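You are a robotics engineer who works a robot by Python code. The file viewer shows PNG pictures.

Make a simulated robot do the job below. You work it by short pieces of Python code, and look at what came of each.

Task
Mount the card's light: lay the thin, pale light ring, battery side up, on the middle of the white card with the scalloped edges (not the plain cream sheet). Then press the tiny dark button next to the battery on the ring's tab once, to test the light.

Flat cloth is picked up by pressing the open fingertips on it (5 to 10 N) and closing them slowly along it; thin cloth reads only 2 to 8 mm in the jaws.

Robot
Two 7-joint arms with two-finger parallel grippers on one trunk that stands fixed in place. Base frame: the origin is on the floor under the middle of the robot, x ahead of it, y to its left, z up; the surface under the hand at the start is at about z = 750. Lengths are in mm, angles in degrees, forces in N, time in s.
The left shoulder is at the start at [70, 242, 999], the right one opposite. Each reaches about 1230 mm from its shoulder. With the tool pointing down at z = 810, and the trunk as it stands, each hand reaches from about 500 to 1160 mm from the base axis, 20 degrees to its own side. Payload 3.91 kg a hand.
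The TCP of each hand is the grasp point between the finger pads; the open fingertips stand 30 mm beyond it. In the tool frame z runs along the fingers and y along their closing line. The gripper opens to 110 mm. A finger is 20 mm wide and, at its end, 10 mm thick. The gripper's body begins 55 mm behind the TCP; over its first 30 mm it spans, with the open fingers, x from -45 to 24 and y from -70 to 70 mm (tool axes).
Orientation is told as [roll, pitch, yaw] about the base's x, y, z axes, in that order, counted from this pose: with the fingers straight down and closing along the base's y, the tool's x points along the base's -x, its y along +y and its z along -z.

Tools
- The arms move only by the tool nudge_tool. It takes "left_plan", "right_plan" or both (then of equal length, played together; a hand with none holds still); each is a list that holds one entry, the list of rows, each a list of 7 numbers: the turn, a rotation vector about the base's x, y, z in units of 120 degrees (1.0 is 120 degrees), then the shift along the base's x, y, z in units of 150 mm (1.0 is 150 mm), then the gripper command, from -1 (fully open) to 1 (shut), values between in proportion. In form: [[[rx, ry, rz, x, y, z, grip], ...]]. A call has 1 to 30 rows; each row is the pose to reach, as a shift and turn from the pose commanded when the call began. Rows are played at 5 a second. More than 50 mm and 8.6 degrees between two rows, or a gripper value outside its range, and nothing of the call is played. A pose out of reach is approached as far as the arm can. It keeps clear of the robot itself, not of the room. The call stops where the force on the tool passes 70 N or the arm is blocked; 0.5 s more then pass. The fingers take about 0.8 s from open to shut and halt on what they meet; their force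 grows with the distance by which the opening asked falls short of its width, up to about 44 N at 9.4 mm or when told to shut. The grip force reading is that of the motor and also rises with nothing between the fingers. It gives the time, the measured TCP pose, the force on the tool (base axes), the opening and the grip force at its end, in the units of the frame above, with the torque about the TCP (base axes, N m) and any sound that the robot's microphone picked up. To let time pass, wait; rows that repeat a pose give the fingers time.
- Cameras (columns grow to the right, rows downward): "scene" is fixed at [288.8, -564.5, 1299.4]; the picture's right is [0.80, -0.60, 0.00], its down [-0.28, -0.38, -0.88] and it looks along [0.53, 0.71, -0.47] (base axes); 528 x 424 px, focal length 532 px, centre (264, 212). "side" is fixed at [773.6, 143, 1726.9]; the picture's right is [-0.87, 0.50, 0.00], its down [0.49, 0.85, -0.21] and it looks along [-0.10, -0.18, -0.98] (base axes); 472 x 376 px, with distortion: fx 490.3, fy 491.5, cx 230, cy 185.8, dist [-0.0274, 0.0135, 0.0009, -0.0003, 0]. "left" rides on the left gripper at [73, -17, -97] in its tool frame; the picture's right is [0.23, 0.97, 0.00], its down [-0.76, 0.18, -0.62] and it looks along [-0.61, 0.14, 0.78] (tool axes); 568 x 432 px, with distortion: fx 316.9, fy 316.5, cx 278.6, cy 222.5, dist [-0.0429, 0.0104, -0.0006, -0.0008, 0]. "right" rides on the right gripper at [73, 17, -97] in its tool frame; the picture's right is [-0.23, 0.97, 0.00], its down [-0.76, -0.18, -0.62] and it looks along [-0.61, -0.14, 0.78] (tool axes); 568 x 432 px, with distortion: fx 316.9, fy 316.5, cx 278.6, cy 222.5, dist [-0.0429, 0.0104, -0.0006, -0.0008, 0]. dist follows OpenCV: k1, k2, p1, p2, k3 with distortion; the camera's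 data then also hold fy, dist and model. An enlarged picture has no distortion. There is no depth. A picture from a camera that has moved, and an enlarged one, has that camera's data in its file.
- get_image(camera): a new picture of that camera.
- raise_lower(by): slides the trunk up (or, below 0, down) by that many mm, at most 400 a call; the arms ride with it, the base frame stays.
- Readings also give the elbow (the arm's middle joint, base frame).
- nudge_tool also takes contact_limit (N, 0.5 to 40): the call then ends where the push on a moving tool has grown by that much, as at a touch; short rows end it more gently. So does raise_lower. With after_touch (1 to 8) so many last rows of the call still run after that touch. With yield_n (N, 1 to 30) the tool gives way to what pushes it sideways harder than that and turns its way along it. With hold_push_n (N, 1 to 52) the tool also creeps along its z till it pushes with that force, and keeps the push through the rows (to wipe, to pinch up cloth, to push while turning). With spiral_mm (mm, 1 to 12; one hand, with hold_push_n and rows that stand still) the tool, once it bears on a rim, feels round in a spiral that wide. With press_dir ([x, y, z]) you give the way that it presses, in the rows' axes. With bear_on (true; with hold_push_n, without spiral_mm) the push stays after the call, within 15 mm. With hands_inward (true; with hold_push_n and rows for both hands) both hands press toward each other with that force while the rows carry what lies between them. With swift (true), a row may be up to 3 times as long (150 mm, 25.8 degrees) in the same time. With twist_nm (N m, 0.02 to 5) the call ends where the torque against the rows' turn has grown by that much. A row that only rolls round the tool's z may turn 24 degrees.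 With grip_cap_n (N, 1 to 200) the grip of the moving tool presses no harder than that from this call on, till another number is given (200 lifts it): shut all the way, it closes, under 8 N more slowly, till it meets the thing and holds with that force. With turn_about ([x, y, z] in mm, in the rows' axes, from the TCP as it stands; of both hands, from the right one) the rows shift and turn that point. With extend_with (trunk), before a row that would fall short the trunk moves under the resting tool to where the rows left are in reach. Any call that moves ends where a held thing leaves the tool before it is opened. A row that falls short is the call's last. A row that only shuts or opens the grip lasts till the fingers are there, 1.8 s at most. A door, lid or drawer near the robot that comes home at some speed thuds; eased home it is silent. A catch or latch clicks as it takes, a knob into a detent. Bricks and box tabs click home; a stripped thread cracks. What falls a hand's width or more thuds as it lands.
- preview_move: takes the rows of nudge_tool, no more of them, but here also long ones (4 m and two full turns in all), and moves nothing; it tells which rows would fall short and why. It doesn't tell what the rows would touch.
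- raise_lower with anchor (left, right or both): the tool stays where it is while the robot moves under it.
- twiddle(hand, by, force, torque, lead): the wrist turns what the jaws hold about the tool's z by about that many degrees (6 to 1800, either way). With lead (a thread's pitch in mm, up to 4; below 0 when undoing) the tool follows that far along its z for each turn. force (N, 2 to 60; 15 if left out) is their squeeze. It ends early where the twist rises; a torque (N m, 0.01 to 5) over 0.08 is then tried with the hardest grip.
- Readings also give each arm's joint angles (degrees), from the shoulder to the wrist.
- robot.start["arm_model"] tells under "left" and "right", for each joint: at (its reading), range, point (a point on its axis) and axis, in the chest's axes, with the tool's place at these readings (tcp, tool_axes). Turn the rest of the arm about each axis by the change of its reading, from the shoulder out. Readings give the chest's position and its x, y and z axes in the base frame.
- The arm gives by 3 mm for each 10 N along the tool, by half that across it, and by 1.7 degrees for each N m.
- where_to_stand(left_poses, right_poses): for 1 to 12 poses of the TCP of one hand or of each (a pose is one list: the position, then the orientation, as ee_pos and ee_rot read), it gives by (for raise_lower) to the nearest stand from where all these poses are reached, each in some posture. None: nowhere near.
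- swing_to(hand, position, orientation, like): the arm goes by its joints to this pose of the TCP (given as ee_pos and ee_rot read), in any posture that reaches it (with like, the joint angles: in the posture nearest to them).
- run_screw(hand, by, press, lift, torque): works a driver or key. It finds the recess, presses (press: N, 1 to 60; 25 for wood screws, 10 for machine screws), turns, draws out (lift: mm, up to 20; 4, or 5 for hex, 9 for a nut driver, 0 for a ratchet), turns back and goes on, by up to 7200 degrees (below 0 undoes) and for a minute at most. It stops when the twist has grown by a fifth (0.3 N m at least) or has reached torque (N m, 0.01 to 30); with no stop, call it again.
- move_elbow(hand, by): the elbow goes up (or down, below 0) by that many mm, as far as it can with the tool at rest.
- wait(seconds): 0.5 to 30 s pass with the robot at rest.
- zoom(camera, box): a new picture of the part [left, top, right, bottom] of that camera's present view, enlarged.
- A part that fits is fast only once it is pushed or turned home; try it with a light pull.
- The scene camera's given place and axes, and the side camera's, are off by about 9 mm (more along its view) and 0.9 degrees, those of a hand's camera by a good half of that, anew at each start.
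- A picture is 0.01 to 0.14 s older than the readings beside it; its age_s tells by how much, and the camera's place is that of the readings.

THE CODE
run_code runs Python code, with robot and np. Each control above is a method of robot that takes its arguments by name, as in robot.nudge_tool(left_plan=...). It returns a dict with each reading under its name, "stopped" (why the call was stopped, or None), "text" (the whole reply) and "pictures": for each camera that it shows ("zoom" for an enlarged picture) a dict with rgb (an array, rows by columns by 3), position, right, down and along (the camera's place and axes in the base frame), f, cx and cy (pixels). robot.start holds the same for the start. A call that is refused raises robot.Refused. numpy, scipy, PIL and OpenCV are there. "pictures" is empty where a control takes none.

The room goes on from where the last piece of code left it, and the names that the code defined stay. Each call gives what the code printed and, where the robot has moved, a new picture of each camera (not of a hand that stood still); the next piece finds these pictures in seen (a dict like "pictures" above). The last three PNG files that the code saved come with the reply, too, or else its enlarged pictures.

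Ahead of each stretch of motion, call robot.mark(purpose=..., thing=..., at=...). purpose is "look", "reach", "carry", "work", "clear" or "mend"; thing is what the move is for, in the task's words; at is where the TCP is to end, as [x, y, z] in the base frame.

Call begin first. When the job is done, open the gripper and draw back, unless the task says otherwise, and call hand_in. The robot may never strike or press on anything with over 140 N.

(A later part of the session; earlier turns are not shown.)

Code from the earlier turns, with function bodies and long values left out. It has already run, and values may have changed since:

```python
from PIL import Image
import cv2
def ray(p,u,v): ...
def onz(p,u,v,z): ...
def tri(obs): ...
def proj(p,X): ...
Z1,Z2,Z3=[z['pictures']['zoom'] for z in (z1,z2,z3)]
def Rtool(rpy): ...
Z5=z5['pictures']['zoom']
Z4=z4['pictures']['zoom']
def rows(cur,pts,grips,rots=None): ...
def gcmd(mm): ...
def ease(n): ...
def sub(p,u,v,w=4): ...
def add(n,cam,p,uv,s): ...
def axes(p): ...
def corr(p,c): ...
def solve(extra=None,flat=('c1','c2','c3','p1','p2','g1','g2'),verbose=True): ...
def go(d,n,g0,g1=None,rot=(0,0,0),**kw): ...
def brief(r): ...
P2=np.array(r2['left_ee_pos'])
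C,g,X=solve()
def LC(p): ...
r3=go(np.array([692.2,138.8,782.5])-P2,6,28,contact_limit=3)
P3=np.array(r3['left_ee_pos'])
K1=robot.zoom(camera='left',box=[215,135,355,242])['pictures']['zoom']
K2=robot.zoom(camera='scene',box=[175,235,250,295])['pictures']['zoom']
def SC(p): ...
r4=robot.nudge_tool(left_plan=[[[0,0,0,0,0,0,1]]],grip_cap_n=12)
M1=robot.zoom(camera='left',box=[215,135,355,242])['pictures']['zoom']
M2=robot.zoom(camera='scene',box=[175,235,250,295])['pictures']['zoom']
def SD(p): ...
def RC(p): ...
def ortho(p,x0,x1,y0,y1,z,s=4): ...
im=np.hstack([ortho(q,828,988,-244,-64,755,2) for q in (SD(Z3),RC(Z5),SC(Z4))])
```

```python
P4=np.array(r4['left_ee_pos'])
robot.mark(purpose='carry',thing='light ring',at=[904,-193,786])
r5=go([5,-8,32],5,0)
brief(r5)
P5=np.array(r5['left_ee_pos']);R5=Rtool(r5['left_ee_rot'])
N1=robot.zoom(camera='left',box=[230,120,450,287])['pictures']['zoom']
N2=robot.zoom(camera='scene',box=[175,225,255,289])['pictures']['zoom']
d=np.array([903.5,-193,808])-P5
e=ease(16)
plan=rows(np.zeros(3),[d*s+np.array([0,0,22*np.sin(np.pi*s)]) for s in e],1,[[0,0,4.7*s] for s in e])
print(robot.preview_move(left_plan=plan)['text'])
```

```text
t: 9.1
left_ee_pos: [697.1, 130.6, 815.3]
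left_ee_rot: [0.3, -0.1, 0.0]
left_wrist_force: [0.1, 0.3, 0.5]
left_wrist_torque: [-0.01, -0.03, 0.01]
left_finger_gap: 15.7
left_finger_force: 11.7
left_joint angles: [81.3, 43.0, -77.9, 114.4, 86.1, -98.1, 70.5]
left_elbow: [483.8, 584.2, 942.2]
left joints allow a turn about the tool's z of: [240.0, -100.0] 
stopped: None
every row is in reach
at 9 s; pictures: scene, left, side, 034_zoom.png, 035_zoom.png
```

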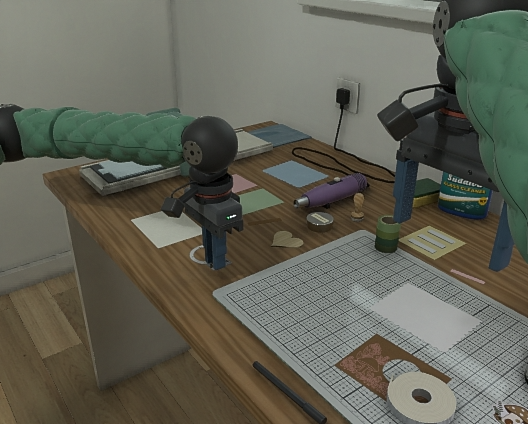

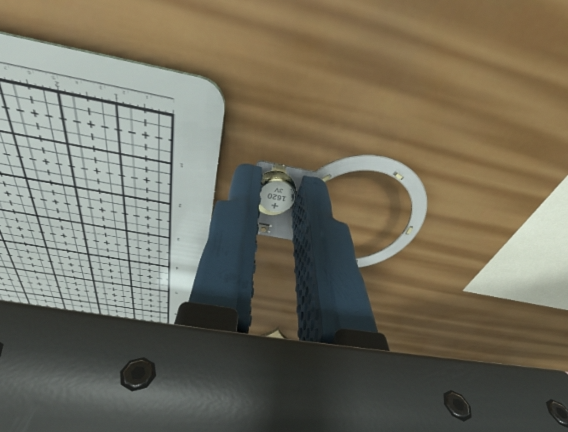

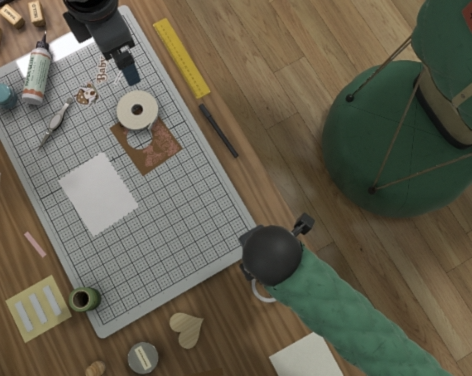

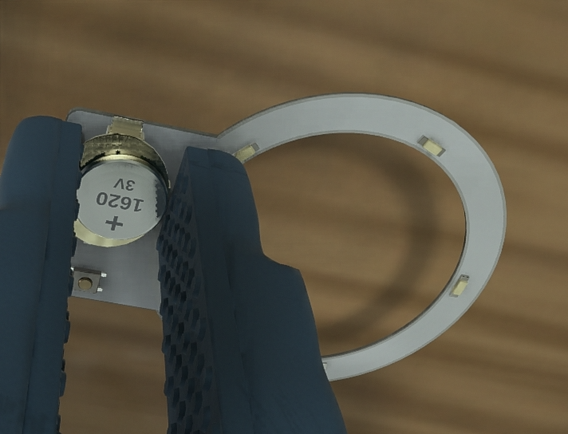

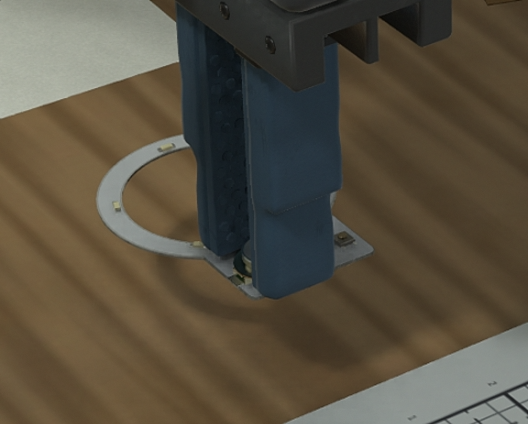

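```python
robot.mark(purpose='carry',thing='light ring',at=[904,-193,786])
r6=robot.nudge_tool(left_plan=plan)
print(r6['text'],r6['stopped'])
P6=np.array(r6['left_ee_pos']);R6=Rtool(r6['left_ee_rot'])
L6=robot.get_image(camera='left')['pictures']['left']
im=ortho(LC(L6),828,988,-244,-64,755,4)
cv2.drawMarker(im,(360,320),(255,0,0),cv2.MARKER_CROSS,640,1)
Image.fromarray(im).save('card.png')
```

```text
t: 12.8
left_ee_pos: [901.8, -193.2, 808.0]
left_ee_rot: [0.2, -0.3, 4.8]
left_wrist_force: [-0.5, -0.9, 0.1]
left_wrist_torque: [-0.02, 0.0, -0.03]
left_finger_gap: 15.7
left_finger_force: 11.7
left_joint angles: [85.7, 1.8, -81.2, 62.6, 81.4, -95.2, 64.8]
left_elbow: [609.7, 226.3, 963.5]
right_ee_pos: [744.7, -269.5, 1034.6]
right_ee_rot: [0.1, 0.2, -0.1]
right_wrist_force: [-0.3, -0.1, 0.1]
right_wrist_torque: [-0.03, -0.03, 0.0]
right_finger_gap: 109.9
right_finger_force: 0.0
right_joint angles: [89.9, 47.9, -63.5, 103.5, 95.9, -115.5, 56.9]
right_elbow: [459.1, -624.4, 1013.7]
left joints allow a turn about the tool's z of: [230.0, -110.0]
trunk travel left (down, up): [-444.0, 496.0]
chest position: [11.3, -3.6, 998.2]
chest axes: [[0.9999, 0.0, -0.0112], [0.0, 1.0, 0.0036], [0.0112, -0.0036, 0.9999]] None
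at 13 s; pictures: scene, left, side, card.png
```

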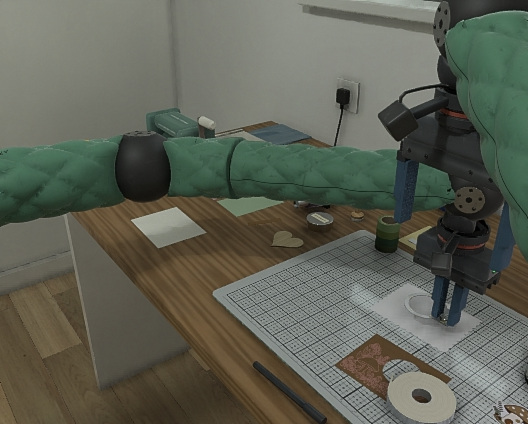

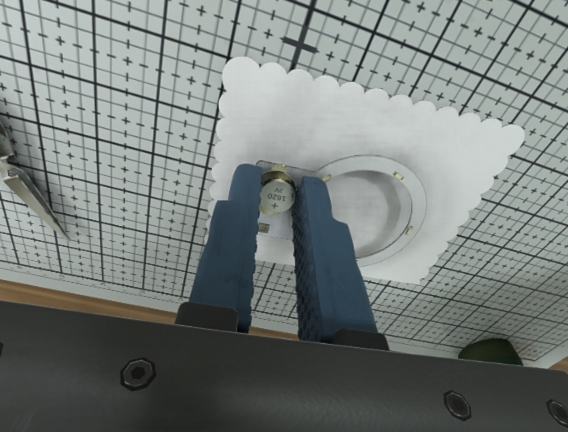

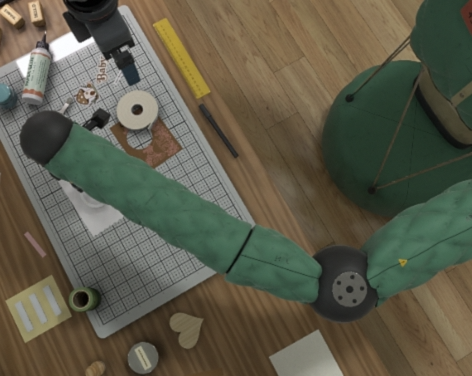

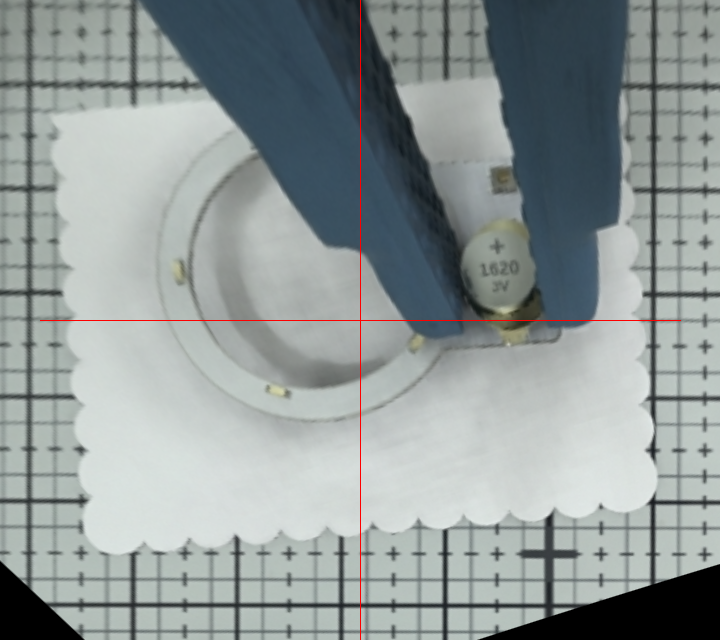

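```python
dz=[3,7,11,14,16]+list(np.arange(17.2,27.5,1.2))
pts=[[1.2*min(1,z/14),0,-z] for z in dz]
robot.mark(purpose='carry',thing='light ring',at=[903,-193,787])
r7=robot.nudge_tool(left_plan=rows(np.zeros(3),pts,1),contact_limit=2.5)
brief(r7)
P7=np.array(r7['left_ee_pos']);R7=Rtool(r7['left_ee_rot'])
O1=robot.zoom(camera='left',box=[230,120,450,287])['pictures']['zoom']
O2=robot.zoom(camera='scene',box=[390,280,485,356])['pictures']['zoom']
```

```text
t: 15.0
left_ee_pos: [903.5, -192.9, 788.2]
left_ee_rot: [0.2, -0.3, 4.8]
left_wrist_force: [0.0, -0.1, 0.5]
left_wrist_torque: [-0.01, -0.01, 0.0]
left_finger_gap: 15.7
left_finger_force: 10.9
left_joint angles: [84.6, 1.7, -81.5, 62.2, 80.6, -94.4, 64.5]
left_elbow: [608.5, 222.1, 953.5]
left joints allow a turn about the tool's z of: [230.0, -110.0]
stopped in row 9 (left hand): the force on the tool changed by as much as was asked; the commanded pose now lies on the row's line, as far along as the tool got 
stopped: stopped in row 9 (left hand): the force on the tool changed by as much as was asked; the commanded pose now lies on the row's line, as far along as the tool got
at 15 s; pictures: scene, left, side, 042_zoom.png, 043_zoom.png
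```

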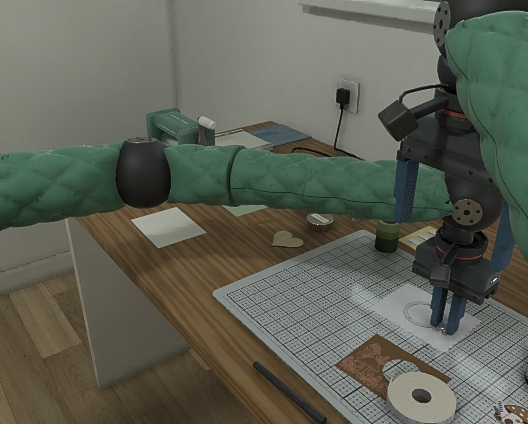

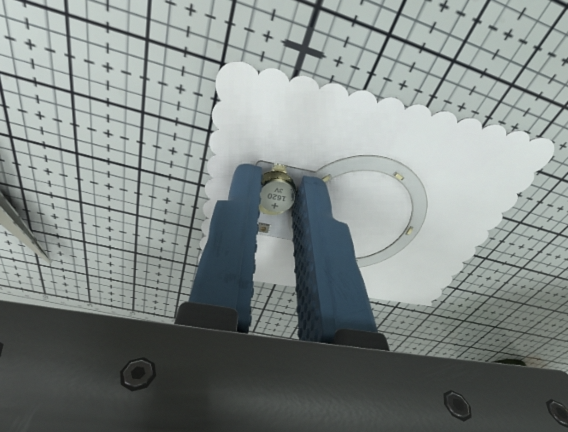

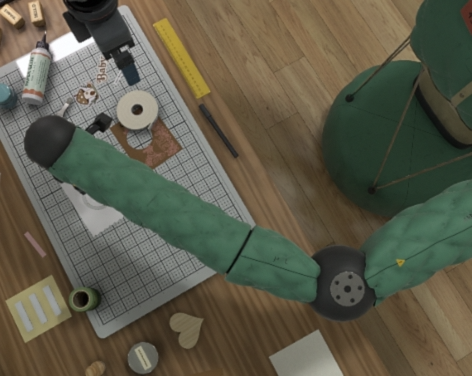

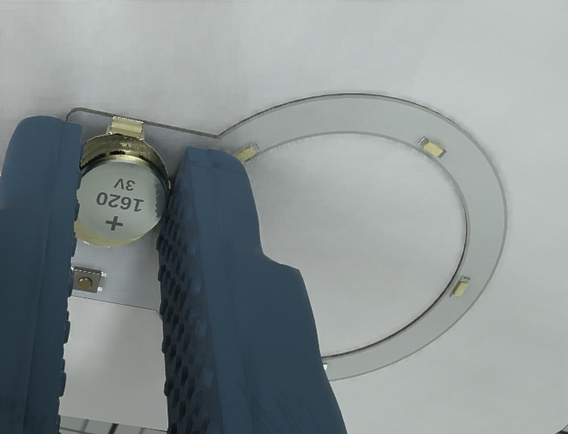

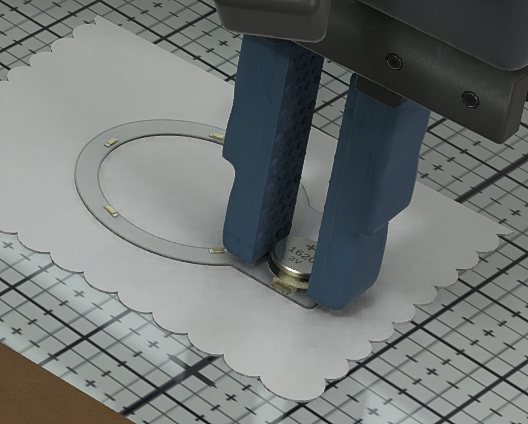

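```python
robot.mark(purpose='clear',thing='light ring',at=(P7+[0,0,14]).tolist())
r8=robot.nudge_tool(left_plan=rows(np.zeros(3),[[0,0,0],[0,0,2],[0,0,7],[0,0,12],[0,0,14]],gcmd(23)))
brief(r8)
P8=np.array(r8['left_ee_pos']);R8=Rtool(r8['left_ee_rot'])
Q1=robot.zoom(camera='left',box=[215,125,355,232])['pictures']['zoom']
Q2=robot.zoom(camera='scene',box=[390,280,485,356])['pictures']['zoom']
```

```text
t: 16.5
left_ee_pos: [903.9, -192.3, 802.5]
left_ee_rot: [0.2, -0.2, 4.8]
left_wrist_force: [0.1, 0.4, 0.6]
left_wrist_torque: [0.0, 0.03, 0.0]
left_finger_gap: 22.8
left_finger_force: 0.1
left_joint angles: [85.3, 1.6, -80.9, 62.2, 80.9, -95.3, 64.5]
left_elbow: [607.7, 222.1, 960.5]
left joints allow a turn about the tool's z of: [230.0, -110.0] 
stopped: None
at 16 s; pictures: scene, left, side, 046_zoom.png, 047_zoom.png
```

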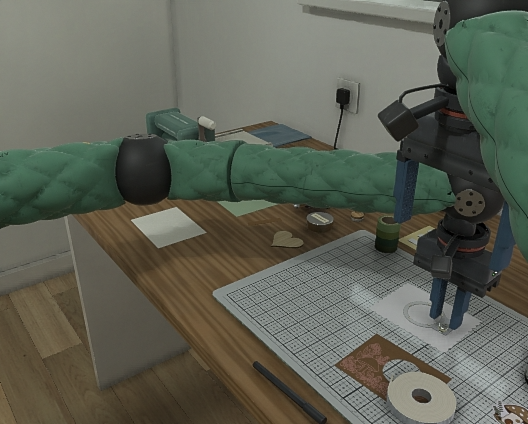

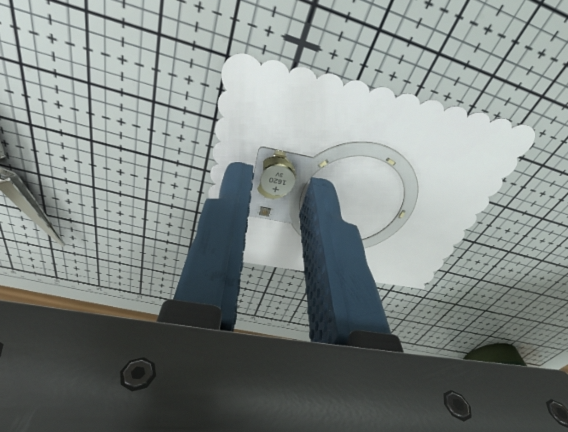

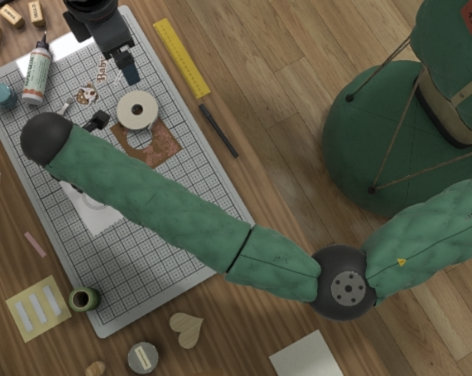

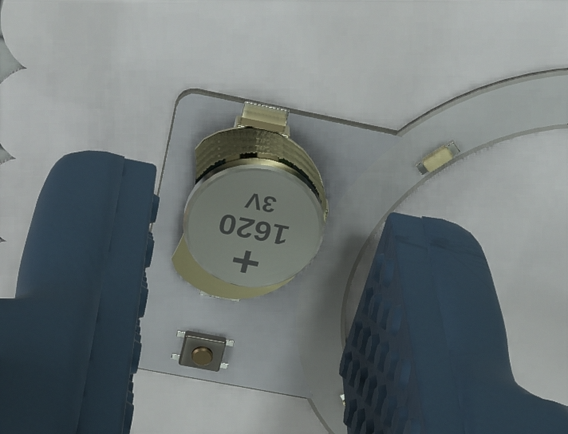

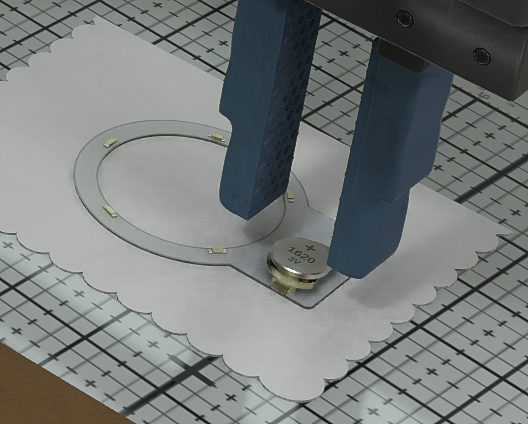

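```python
B=onz(LC(Q1),202,356,760.8);Bat=onz(LC(Q1),254,228,763.7);Hf=onz(LC(Q1),228,298,761.8)
print(B,Bat,Hf)
ux=np.array([np.cos(np.radians(4.8)),np.sin(np.radians(4.8)),0]);uy=np.array([-ux[1],ux[0],0])
T=B+5.5*ux-3.5*uy;T[2]=797
print(T,(B-Hf)@ux)
d=T-P8
e=ease(6)
pts=[[d[0]*s,d[1]*s,d[2]*s**2] for s in e]
robot.mark(purpose='reach',thing='tiny dark button',at=T.tolist())
r9=robot.nudge_tool(left_plan=rows(np.zeros(3),pts,1))
brief(r9)
P9=np.array(r9['left_ee_pos']);R9=Rtool(r9['left_ee_rot'])
U1=robot.zoom(camera='left',box=[215,85,375,207])['pictures']['zoom']
U2=robot.zoom(camera='scene',box=[405,285,485,349])['pictures']['zoom']
```

```text
[ 926.2 -193.3  760.8] [ 905.2 -193.1  763.7] [ 916.3 -192.9  761.8]
[ 932.  -196.4  797. ] 9.797830911520357
t: 18.7
left_ee_pos: [932.3, -197.2, 797.8]
left_ee_rot: [0.1, 0.2, 4.7]
left_wrist_force: [-0.1, 0.7, 1.0]
left_wrist_torque: [0.01, -0.04, -0.01]
left_finger_gap: 0.2
left_finger_force: 16.5
left_joint angles: [85.3, -1.0, -80.6, 55.2, 80.4, -94.7, 60.2]
left_elbow: [610.1, 194.5, 962.2]
left joints allow a turn about the tool's z of: [230.0, -110.0] 
stopped: None
at 19 s; pictures: scene, left, side, 050_zoom.png, 051_zoom.png
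```

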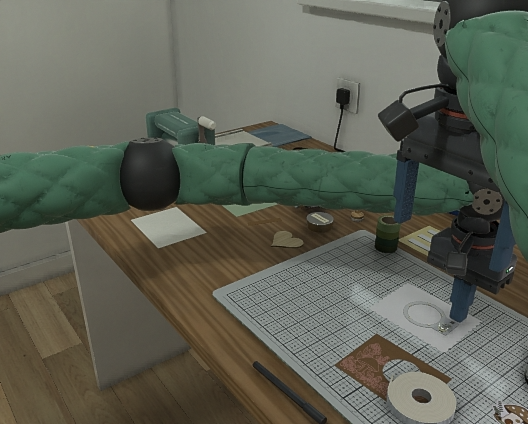

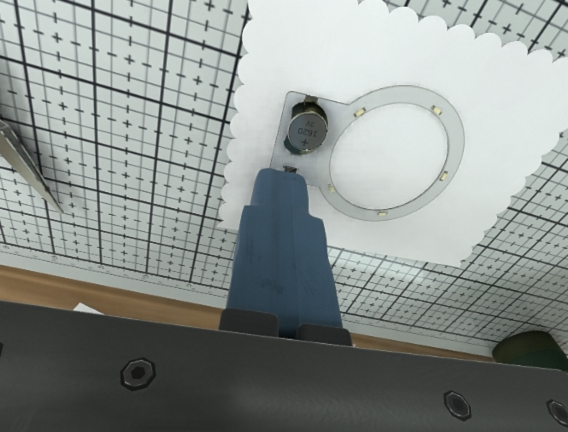

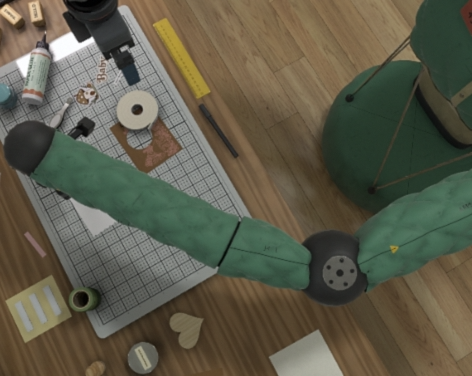

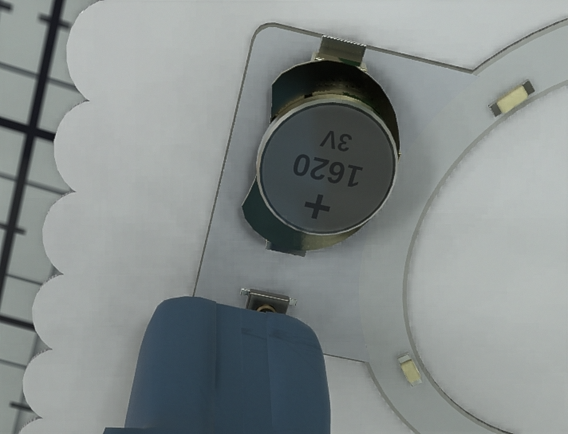

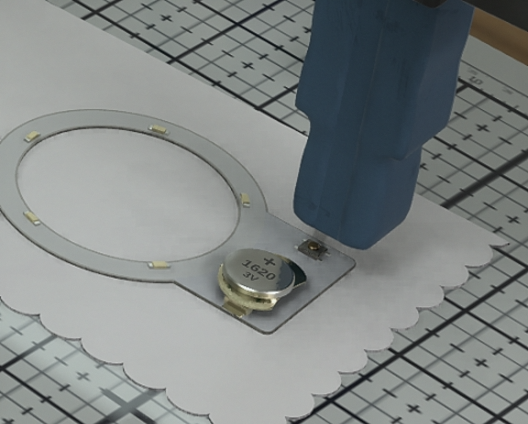

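```python
b=onz(LC(U1),266,314,760.8);s=onz(LC(U1),243,308,P9[2]-29);h=onz(LC(U1),292,251,761.8)
print(b,s,h,'button from near edge/seam',(b-s)@ux,(b-s)@uy,'holder gap',(s-h)@ux)
print(tri([(LC(U1),266,314),(SC(U2),313,245)]),tri([(LC(U1),243,308),(SC(U2),322,234)]))
```

```text
[ 924.8 -192.5  760.8] [ 920.8 -197.   768.8] [ 915.3 -192.4  761.8] button from near edge/seam 4.345055681287817 4.137904930492544 holder gap 5.148544470793398
(array([ 925. , -192.8,  760.8]), [0.4, 0.4]) (array([ 920.8, -197.1,  768.9]), [0.1, 0.1])
at 19 s; pictures: none, as the robot has not moved
```

```python
robot.mark(purpose='work',thing='tiny dark button',at=(P9+[0,0,-8.5]).tolist())
r10=robot.nudge_tool(left_plan=rows(np.zeros(3),[[0,0,-z] for z in (2,4.5,6.5,8,9.1,10)],1),contact_limit=12)
brief(r10)
V1=robot.zoom(camera='left',box=[250,65,480,240])['pictures']['zoom']
V2=robot.zoom(camera='scene',box=[400,285,480,349])['pictures']['zoom']
```

```text
t: 20.1
left_ee_pos: [931.9, -196.5, 788.6]
left_ee_rot: [0.1, 0.2, 4.8]
left_wrist_force: [-1.6, -0.2, 0.8]
left_wrist_torque: [0.01, 0.04, -0.02]
left_finger_gap: 0.2
left_finger_force: 16.7
left_joint angles: [84.8, -1.2, -80.7, 55.0, 80.0, -94.3, 60.1]
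left_elbow: [608.8, 195.3, 955.0]
left joints allow a turn about the tool's z of: [230.0, -110.0]
heard: click 
stopped: None
at 20 s; pictures: scene, left, side, 054_zoom.png, 055_zoom.png
```

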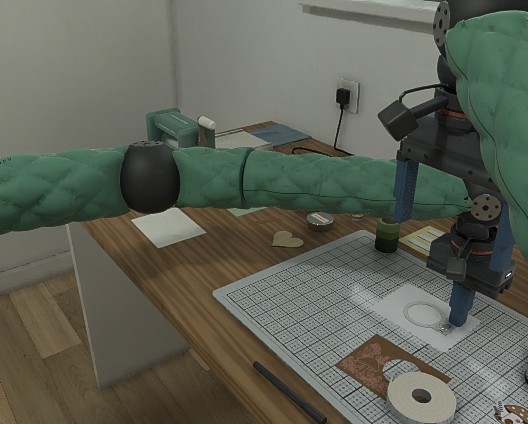

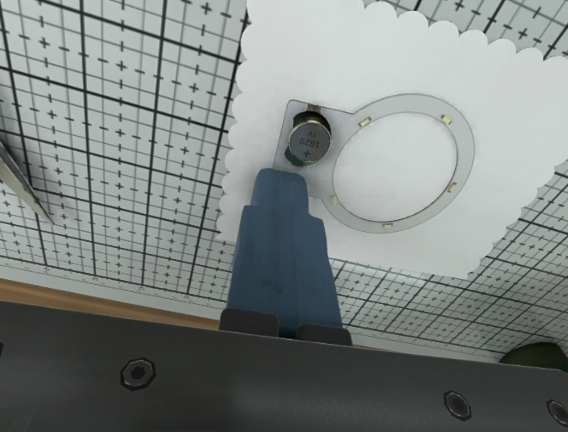

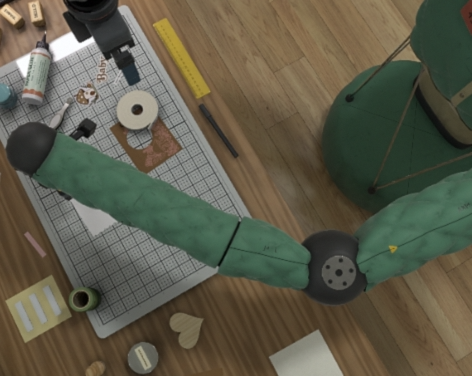

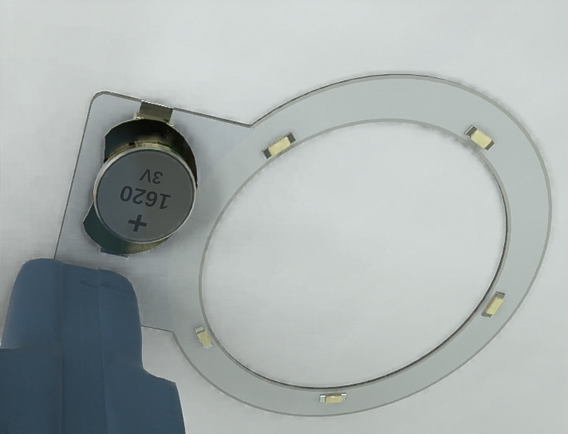

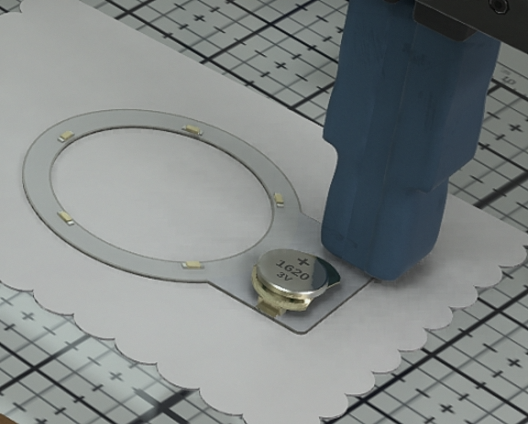

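```python
P10=np.array(r10['left_ee_pos'])
pts=[[0,0,5],[0,0,15],[-2,5,30],[-7,17,48],[-14,37,66],[-22,62,82],[-30,87,94],[-36,107,101],[-40,118,104],[-41,121,105]]
gr=[1,1,1,.6,.1,-.4,-.8,-1,-1,-1]
pl=rows(np.zeros(3),pts,gr)
print(robot.preview_move(left_plan=pl)['text'])
robot.mark(purpose='clear',thing='tiny dark button',at=(P10+pts[-1]).tolist())
r11=robot.nudge_tool(left_plan=pl)
brief(r11)
W2=robot.zoom(camera='scene',box=[360,270,495,360])['pictures']['zoom']
W1=robot.zoom(camera='right',box=[320,105,460,225])['pictures']['zoom']
im=ortho(SC(W2),828,988,-244,-64,758.5,4)
Image.fromarray(W2['rgb']).save('w2.png');Image.fromarray(W1['rgb']).save('w1.png');Image.fromarray(im).save('final.png')
```

```text
every row is in reach
t: 22.5
left_ee_pos: [889.5, -75.3, 893.9]
left_ee_rot: [-0.3, 0.0, 4.6]
left_wrist_force: [-1.2, 0.0, -0.9]
left_wrist_torque: [-0.02, 0.0, -0.01]
left_finger_gap: 109.8
left_finger_force: 0.2
left_joint angles: [88.5, 13.6, -76.7, 74.6, 84.7, -101.5, 65.0]
left_elbow: [604.6, 333.7, 993.4]
left joints allow a turn about the tool's z of: [230.0, -110.0] 
stopped: None
at 22 s; pictures: scene, left, side, w2.png, w1.png, final.png
```

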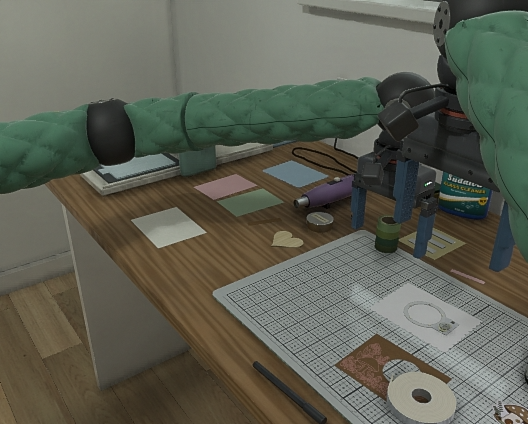

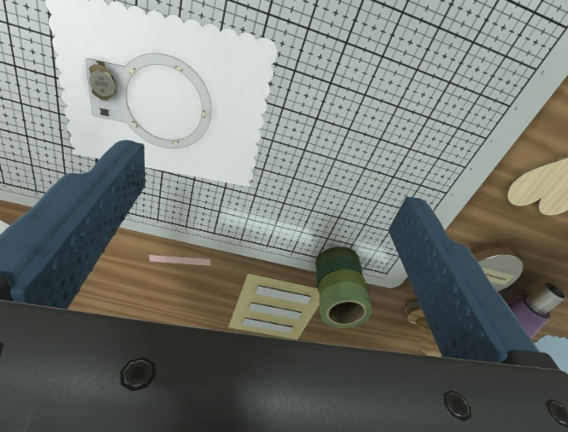

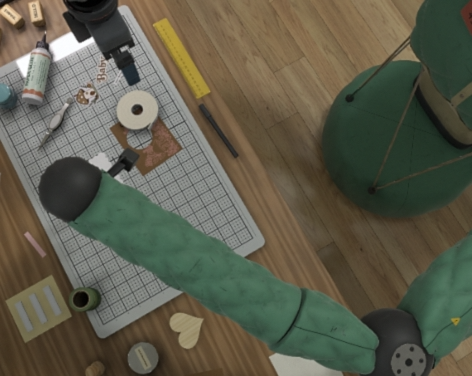

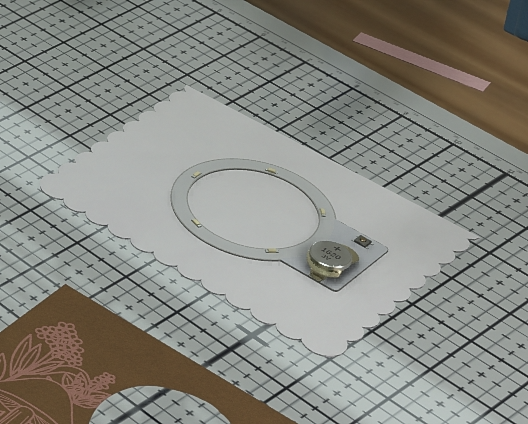

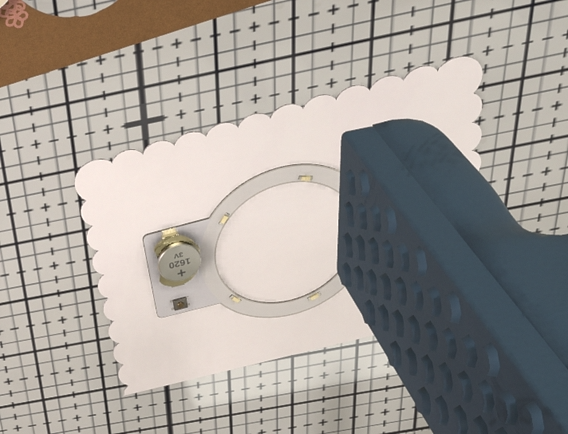

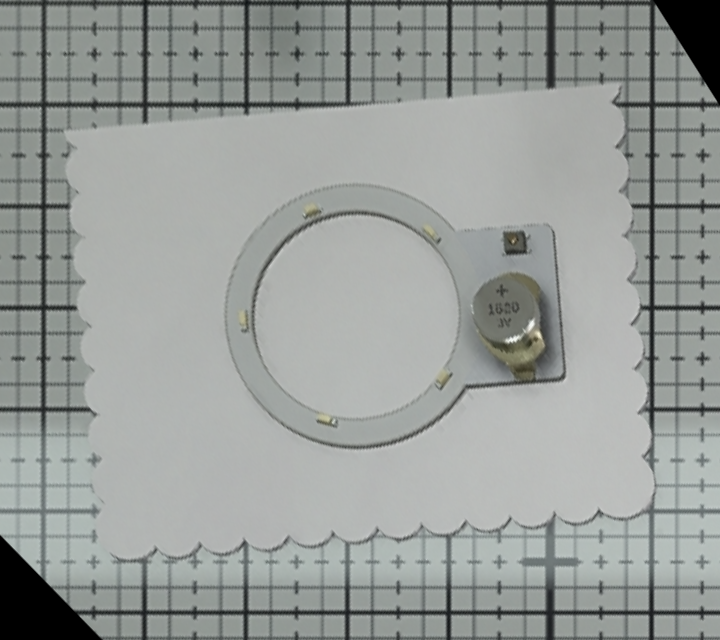

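Request:
hand_in()

```text
Handed in.
```

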